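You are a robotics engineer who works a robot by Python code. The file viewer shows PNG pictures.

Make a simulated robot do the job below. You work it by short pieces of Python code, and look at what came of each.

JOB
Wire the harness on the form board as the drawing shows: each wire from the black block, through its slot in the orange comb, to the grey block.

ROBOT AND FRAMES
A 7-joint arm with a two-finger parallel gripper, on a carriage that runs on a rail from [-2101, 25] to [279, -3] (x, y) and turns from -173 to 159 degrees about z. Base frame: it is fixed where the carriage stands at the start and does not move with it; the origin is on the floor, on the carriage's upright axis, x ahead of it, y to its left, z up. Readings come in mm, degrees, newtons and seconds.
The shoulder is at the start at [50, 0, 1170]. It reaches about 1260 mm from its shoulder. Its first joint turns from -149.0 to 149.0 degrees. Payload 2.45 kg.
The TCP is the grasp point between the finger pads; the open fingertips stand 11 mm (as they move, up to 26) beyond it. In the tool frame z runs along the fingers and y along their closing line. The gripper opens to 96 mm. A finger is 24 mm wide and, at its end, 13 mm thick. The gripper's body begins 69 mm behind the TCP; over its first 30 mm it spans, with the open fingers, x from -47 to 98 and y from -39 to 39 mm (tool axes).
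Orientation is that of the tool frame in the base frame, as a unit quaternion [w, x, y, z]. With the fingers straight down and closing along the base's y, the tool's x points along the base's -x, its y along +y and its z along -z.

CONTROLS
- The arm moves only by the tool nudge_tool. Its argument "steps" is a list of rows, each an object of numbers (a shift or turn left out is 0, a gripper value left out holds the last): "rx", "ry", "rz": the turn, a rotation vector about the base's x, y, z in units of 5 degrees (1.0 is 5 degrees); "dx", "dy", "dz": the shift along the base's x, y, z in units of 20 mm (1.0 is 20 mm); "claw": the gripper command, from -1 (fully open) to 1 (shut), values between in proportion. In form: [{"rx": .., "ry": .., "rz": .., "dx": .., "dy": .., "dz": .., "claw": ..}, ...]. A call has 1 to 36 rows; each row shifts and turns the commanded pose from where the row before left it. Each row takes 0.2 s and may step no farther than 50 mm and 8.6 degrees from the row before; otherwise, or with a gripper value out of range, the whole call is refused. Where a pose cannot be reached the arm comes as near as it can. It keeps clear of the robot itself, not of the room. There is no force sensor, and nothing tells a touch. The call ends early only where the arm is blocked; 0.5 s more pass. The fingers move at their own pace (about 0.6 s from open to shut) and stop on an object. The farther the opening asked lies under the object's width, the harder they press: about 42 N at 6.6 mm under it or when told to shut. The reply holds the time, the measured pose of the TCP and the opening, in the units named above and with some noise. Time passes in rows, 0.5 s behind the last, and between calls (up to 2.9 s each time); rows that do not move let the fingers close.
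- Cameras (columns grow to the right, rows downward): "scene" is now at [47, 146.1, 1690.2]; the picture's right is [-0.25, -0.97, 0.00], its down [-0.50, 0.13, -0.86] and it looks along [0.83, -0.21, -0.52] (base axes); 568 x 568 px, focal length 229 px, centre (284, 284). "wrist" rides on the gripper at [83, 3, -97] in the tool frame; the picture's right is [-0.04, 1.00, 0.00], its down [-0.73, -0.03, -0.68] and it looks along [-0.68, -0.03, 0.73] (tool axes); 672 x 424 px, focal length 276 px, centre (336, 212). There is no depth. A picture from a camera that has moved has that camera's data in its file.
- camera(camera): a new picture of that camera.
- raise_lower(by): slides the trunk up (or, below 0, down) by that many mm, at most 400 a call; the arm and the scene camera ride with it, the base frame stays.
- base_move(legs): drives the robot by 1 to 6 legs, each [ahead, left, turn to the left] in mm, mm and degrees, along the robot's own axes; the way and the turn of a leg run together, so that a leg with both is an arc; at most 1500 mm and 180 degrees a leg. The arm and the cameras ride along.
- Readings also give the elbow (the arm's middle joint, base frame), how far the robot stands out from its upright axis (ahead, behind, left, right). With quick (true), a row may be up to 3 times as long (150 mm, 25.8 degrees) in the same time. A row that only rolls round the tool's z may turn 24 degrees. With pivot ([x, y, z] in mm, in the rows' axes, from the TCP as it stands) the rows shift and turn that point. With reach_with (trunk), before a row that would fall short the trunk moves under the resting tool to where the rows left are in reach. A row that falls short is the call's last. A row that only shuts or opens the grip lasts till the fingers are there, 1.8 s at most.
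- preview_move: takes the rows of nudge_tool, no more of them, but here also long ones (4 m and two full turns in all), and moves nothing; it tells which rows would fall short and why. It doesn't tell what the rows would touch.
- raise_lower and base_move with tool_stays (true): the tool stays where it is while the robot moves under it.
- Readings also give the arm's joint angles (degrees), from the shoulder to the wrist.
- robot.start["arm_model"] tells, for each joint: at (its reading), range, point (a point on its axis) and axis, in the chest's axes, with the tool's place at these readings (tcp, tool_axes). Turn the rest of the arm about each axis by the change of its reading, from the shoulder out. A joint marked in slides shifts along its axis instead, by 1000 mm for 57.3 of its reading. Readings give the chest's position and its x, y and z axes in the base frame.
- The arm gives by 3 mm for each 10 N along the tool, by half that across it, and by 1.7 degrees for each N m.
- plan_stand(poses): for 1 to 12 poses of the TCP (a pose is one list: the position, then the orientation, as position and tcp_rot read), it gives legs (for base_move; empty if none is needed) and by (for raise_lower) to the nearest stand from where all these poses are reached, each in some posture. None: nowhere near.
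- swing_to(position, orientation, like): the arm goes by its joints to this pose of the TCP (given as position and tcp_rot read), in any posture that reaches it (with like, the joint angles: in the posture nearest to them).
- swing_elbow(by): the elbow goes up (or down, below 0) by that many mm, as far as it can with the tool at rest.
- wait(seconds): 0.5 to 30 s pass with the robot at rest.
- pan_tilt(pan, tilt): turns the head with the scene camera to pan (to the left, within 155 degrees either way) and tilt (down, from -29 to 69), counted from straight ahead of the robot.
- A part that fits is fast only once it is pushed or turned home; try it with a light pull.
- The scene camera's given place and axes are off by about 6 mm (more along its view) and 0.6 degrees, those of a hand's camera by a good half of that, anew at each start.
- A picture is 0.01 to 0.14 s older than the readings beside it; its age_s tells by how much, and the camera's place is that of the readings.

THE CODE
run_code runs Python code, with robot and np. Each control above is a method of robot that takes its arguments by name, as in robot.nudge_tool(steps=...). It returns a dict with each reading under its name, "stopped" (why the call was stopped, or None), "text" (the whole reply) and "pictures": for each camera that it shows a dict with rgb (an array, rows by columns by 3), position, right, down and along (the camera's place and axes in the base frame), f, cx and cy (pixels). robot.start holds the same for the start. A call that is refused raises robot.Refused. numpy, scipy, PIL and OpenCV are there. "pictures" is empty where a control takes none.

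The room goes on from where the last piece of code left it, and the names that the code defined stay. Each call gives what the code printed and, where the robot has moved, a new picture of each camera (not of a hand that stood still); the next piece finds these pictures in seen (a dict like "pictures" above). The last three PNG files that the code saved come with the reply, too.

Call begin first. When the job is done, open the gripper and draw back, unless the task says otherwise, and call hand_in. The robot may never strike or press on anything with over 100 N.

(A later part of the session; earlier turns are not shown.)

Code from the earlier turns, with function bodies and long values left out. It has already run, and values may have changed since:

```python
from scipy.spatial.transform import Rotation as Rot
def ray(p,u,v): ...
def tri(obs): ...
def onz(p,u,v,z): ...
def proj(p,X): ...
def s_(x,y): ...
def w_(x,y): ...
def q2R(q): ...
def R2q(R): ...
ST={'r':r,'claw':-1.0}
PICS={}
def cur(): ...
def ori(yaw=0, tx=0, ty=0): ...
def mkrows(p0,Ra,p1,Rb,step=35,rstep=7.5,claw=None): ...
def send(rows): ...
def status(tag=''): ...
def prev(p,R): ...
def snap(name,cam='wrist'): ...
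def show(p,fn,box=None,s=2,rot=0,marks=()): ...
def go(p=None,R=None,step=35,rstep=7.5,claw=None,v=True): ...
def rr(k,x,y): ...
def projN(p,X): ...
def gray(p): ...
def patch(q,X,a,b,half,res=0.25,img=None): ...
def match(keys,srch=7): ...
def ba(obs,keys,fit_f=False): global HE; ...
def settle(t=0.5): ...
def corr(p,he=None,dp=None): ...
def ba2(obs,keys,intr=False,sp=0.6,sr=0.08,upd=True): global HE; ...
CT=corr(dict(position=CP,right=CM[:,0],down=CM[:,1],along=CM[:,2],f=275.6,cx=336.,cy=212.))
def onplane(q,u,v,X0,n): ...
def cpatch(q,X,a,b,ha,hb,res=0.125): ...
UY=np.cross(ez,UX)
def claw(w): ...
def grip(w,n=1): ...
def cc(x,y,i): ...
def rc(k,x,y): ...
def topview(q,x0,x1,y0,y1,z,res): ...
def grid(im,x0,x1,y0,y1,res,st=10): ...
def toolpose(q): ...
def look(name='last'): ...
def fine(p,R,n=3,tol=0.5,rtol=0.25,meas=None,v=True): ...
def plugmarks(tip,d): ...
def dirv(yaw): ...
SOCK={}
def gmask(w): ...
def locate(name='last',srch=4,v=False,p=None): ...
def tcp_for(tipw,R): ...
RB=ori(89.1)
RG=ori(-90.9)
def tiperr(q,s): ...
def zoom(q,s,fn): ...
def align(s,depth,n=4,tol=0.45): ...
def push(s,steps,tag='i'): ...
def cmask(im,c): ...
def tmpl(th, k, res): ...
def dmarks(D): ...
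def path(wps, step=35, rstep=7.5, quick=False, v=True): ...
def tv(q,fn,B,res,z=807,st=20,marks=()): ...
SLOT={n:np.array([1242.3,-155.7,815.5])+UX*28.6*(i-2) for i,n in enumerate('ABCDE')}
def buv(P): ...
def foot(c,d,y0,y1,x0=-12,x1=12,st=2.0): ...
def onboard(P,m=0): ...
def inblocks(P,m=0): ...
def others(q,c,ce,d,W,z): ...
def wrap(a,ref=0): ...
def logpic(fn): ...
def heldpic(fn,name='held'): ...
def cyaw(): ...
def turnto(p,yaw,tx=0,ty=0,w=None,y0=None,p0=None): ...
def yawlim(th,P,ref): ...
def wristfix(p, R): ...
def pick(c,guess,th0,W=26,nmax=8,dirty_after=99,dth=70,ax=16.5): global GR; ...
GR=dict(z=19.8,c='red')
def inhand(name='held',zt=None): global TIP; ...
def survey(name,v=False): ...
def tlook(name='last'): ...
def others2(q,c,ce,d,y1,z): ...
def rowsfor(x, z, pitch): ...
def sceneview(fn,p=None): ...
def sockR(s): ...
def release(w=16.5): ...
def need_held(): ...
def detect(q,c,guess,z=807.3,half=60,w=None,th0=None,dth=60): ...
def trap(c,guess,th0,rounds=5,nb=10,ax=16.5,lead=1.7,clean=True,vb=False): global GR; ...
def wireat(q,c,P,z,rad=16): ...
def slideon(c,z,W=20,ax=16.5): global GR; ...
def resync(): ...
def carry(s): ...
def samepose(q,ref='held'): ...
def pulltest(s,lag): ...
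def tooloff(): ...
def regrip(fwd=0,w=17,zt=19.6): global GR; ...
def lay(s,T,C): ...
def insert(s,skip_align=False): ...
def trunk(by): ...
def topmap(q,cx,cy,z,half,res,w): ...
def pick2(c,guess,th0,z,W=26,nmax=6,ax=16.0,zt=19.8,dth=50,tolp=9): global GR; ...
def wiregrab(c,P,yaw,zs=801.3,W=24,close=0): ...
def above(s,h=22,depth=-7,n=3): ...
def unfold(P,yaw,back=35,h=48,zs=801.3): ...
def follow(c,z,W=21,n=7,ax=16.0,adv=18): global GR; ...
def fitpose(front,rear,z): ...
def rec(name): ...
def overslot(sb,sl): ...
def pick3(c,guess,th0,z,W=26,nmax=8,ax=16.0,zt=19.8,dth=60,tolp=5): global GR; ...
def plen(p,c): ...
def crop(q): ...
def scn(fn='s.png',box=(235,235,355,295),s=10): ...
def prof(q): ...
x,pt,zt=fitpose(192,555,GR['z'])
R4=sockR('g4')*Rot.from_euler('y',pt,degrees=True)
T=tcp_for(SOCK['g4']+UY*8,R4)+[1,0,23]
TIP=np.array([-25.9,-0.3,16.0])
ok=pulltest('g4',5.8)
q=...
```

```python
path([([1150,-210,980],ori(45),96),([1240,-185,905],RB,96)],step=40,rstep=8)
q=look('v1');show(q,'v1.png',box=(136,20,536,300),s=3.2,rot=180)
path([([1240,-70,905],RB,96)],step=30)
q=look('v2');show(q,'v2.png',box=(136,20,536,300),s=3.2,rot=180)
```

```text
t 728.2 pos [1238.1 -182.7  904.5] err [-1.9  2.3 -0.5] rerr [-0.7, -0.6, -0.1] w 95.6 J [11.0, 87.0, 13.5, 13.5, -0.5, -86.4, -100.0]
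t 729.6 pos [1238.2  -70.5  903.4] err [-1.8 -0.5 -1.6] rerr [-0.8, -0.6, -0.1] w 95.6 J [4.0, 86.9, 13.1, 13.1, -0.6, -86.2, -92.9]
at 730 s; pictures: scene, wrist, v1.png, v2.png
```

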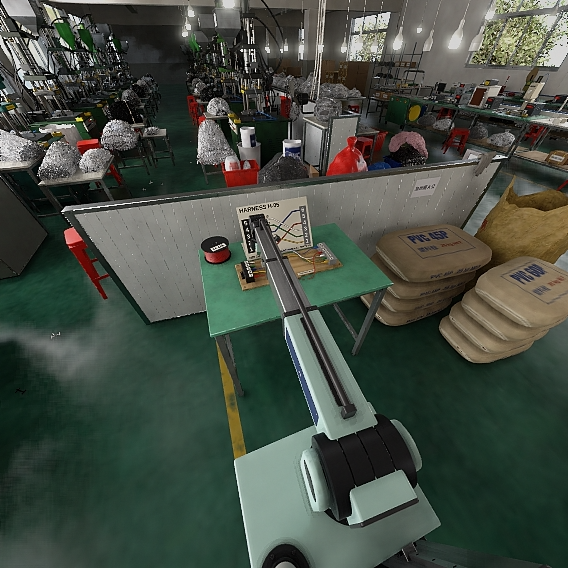

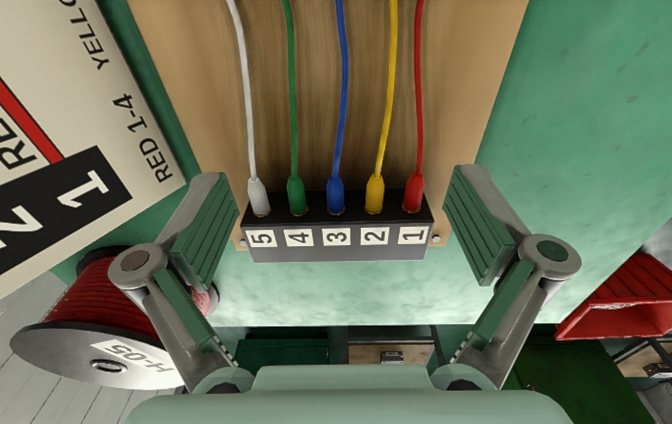

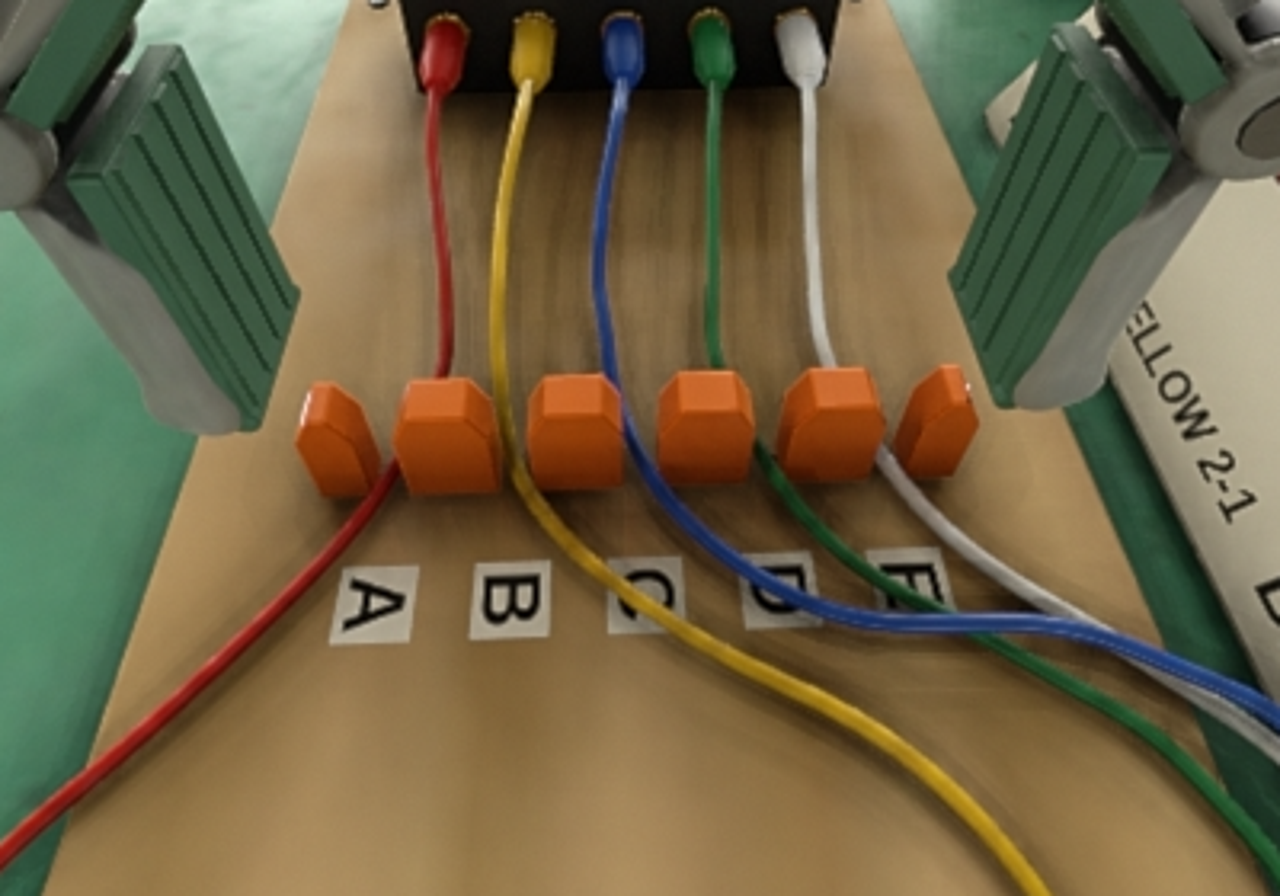

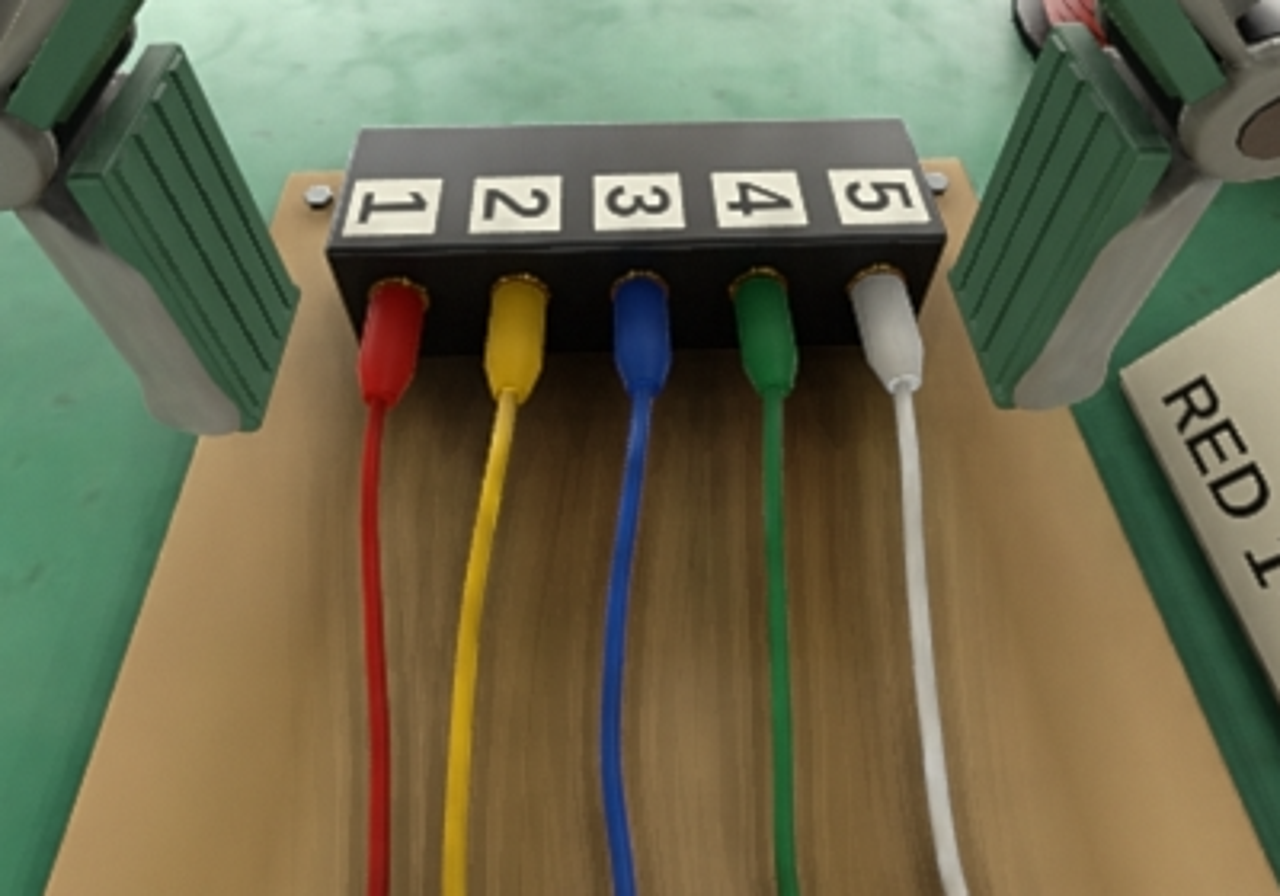

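```python
path([([1150,-120,960],ori(0),96),([1240,-110,900],RG,96)],step=40,rstep=8)
q=look('v3');show(q,'v3.png',box=(186,100,486,290),s=4.2,rot=180)
path([([1240,-380,910],RG,96)],step=35)
q=look('v4');show(q,'v4.png',box=(136,20,536,300),s=3.2,rot=180)
```

```text
t 735.0 pos [1240.2 -110.1  901.8] err [ 0.2 -0.1  1.8] rerr [0.3, 0.6, -0.4] w 95.6 J [6.7, 86.8, 13.4, 13.4, 0.3, -87.5, 84.6]
t 737.2 pos [1238.9 -381.6  906.7] err [-1.1 -1.6 -3.3] rerr [0.3, 0.6, -0.2] w 95.6 J [22.4, 87.4, 15.3, 15.3, 0.1, -88.2, 68.8]
at 737 s; pictures: scene, wrist, v3.png, v4.png
```

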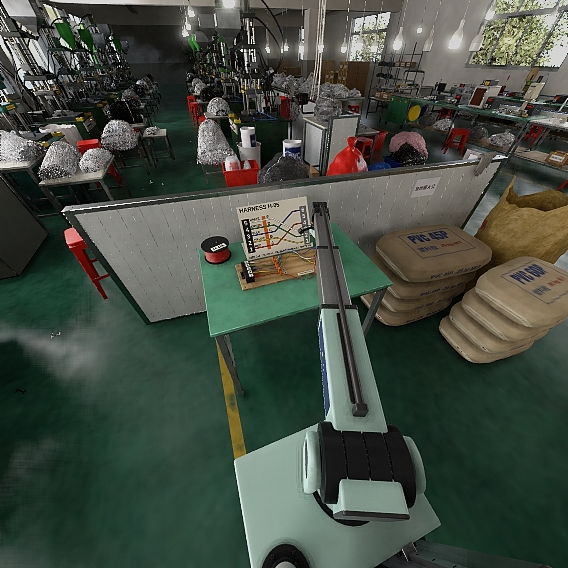

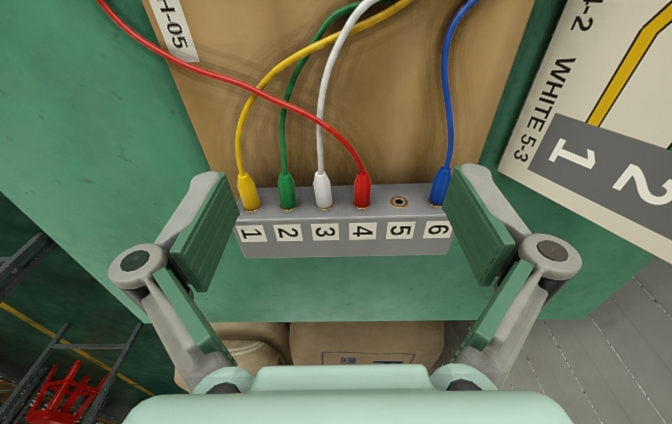

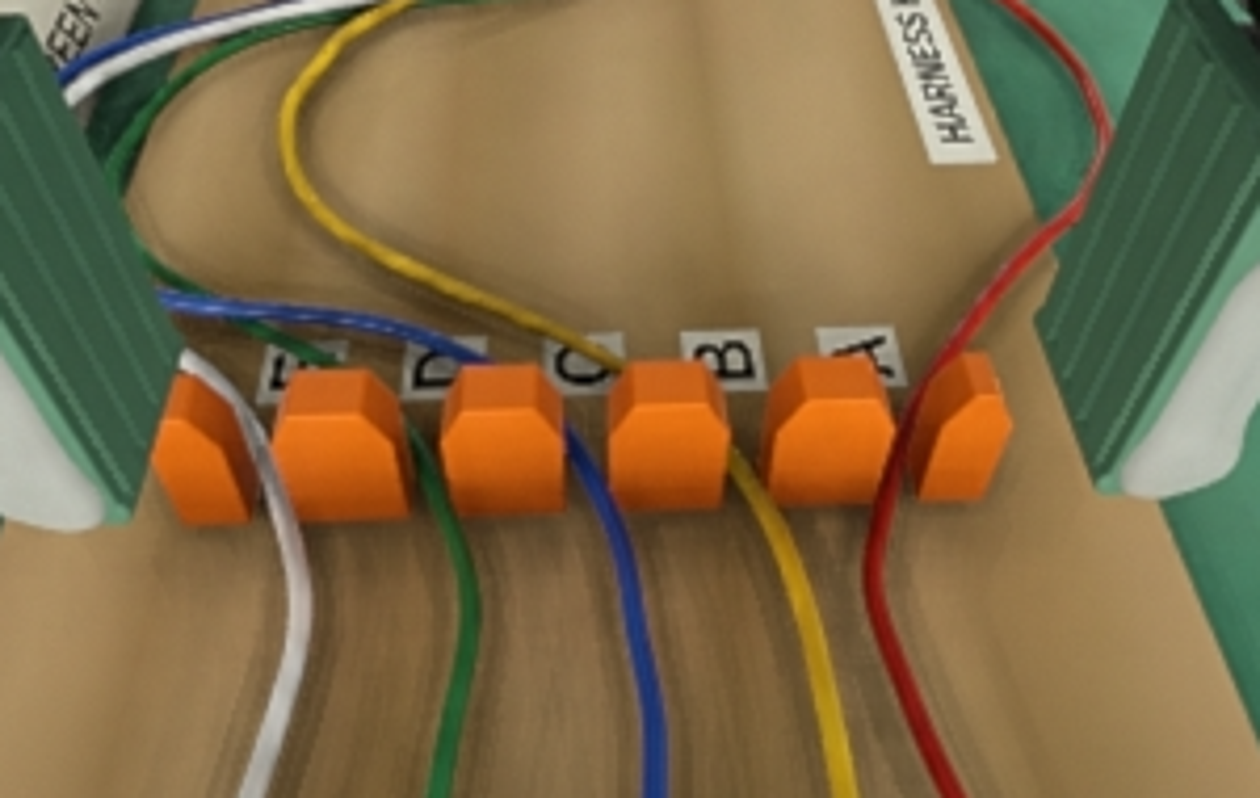

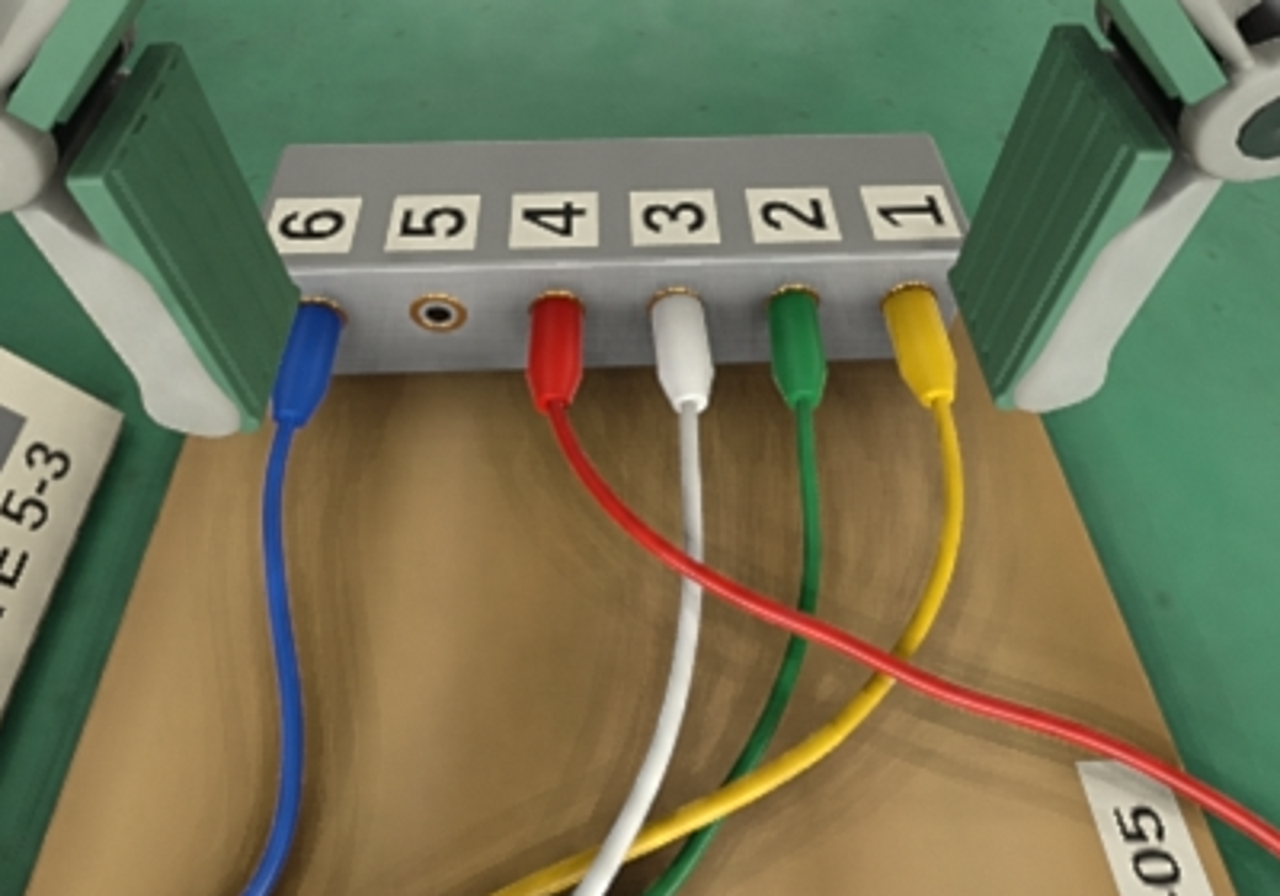

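```python
path([([1230,-360,980],RG,96),([1120,-220,1090],ori(0,0,-25),96)],step=40,rstep=8)
q=look('v5');show(q,'v5.png',s=2,rot=180)
path([([950,-480,1120],ori(0),96)],step=40,rstep=8)
robot.wait(seconds=10)
scn('s.png',box=(195,185,365,305),s=7)
# wire height beside the comb, from the two opposite close views
for c,s in zip(['red','yellow','blue','green','white'],'ABCDE'):
    ms=[(PICS[k] if 'dp' not in PICS[k] else PICS[k]) for k in ('v1','v3')];qs=[corr(m) for m in ms];mk=[cmask(m['rgb'],c) for m in ms]
    hits=[]
    for dy in (-9,0,9):
        for dx in np.arange(-9,9.1,0.5):
            for z in np.arange(813,850,0.5):
                X=SLOT[s]*[1,1,0]+[dx,dy,z];uv=[np.round(proj(k,X)).astype(int) for k in qs]
                if all(m[u[1],u[0]] for m,u in zip(mk,uv)): hits.append((dx,dy,z-813.3))
    h=np.array(hits);print(c,s,len(h),np.percentile(h[:,2],[10,50,90]).round(1) if len(h) else None)
```

```text
t 740.6 pos [1120.  -222.  1089.7] err [ 0.  -2.  -0.3] rerr [-0.4, 0.5, -0.3] w 95.6 J [17.0, 99.0, 8.3, 8.3, 6.6, -75.3, -17.0]
t 742.6 pos [ 951.3 -479.7 1120.4] err [1.3 0.3 0.4] rerr [-0.6, 0.3, -0.1] w 95.6 J [37.1, 102.0, 9.9, 9.9, -0.6, -102.0, -37.2]
red A 163 [0.2 2.7 6.7]
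yellow B 151 [0.2 3.7 8.7]
blue C 64 [1.2 3.7 6.2]
green D 0 None
white E 12 [-0.2  1.   2.2]
at 753 s; pictures: scene, wrist, v5.png, s.png
```

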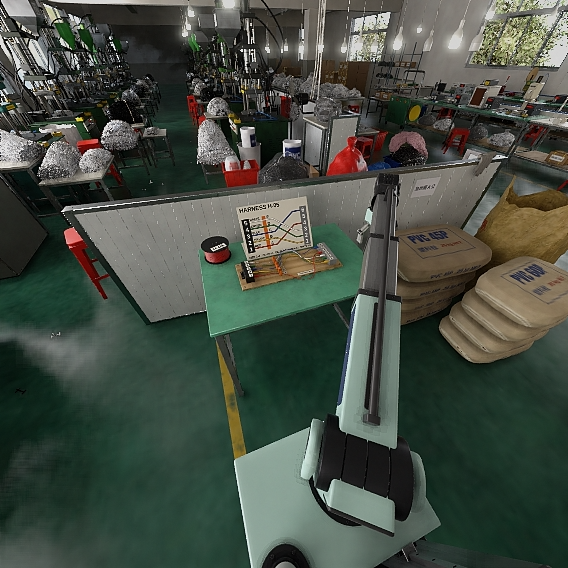

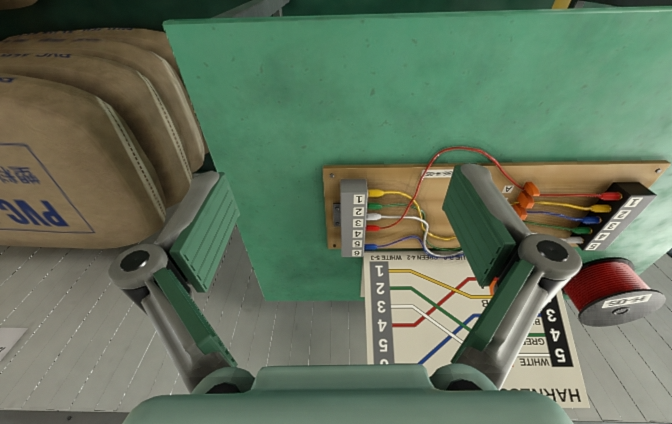

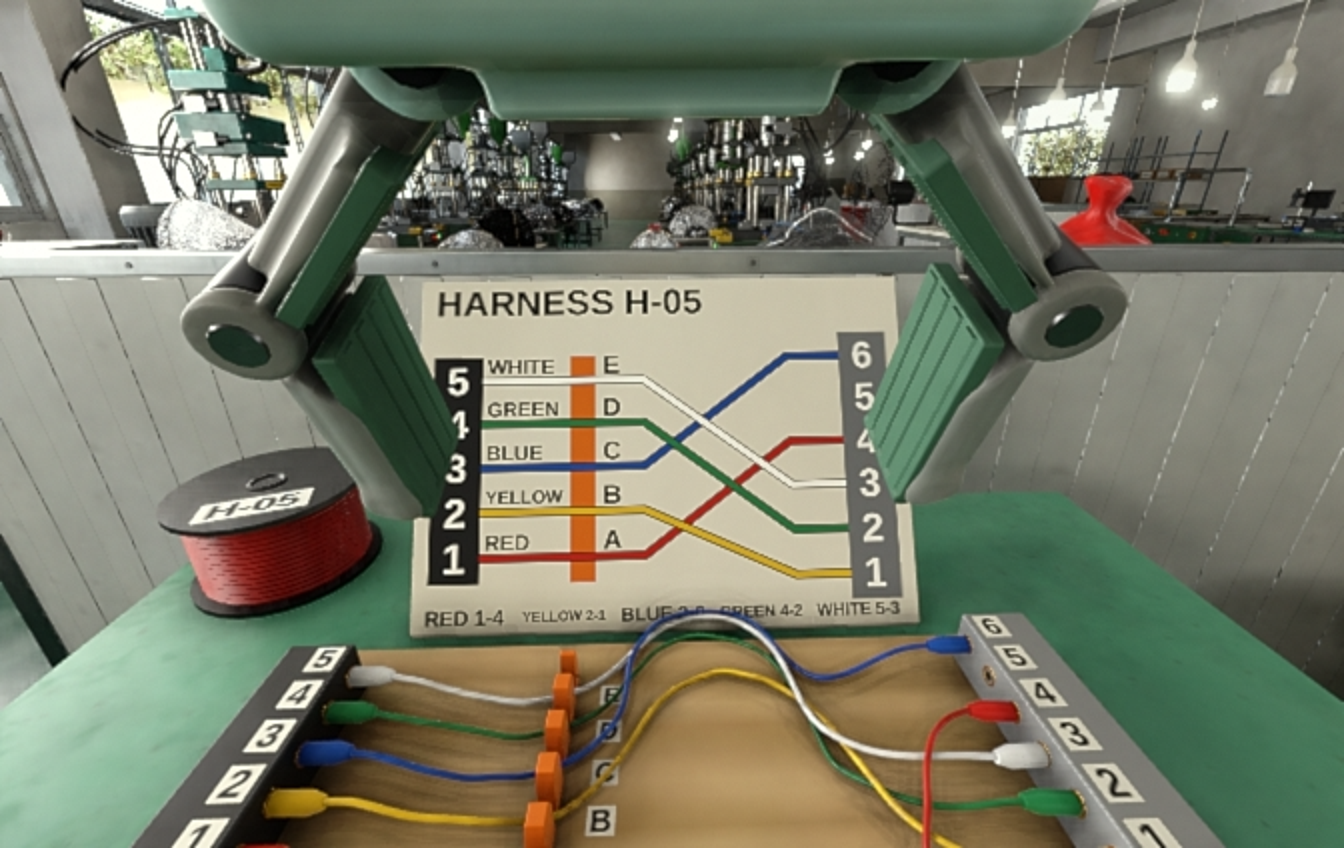

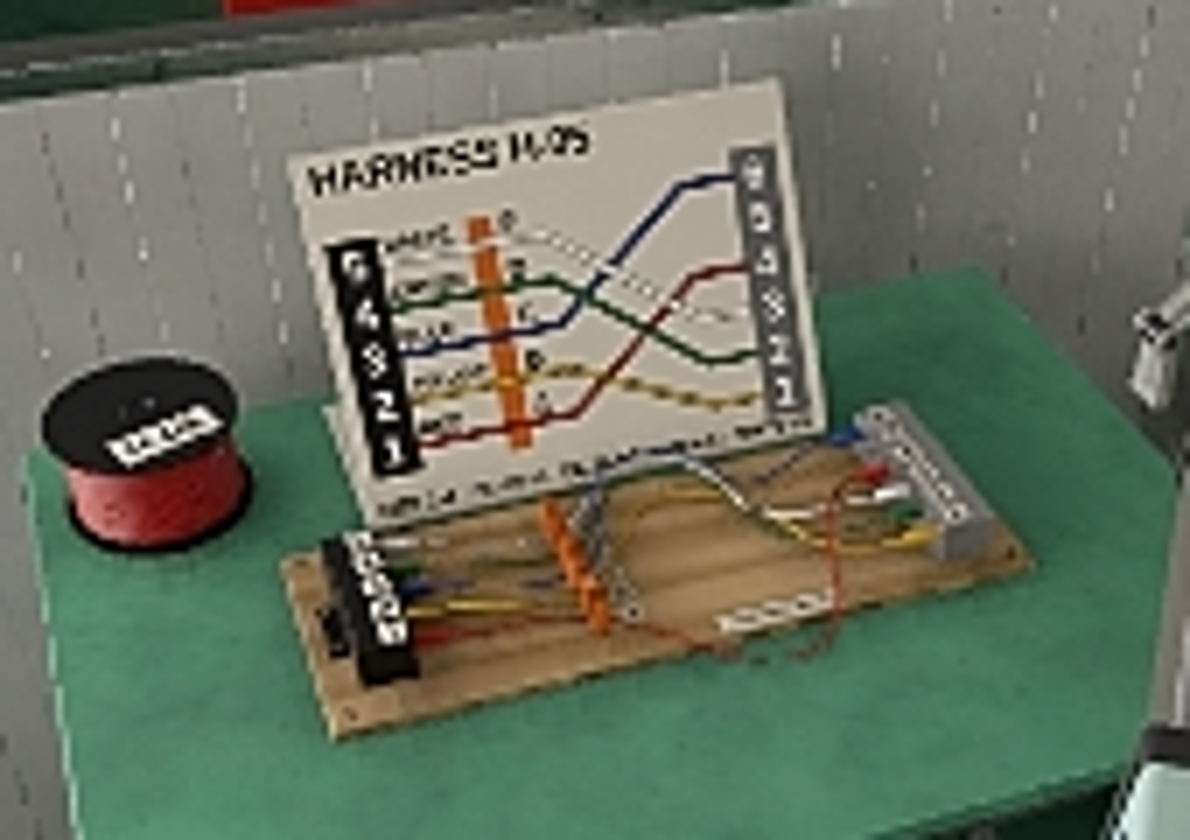

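Request:
hand_in()

```text
Handed in.
```

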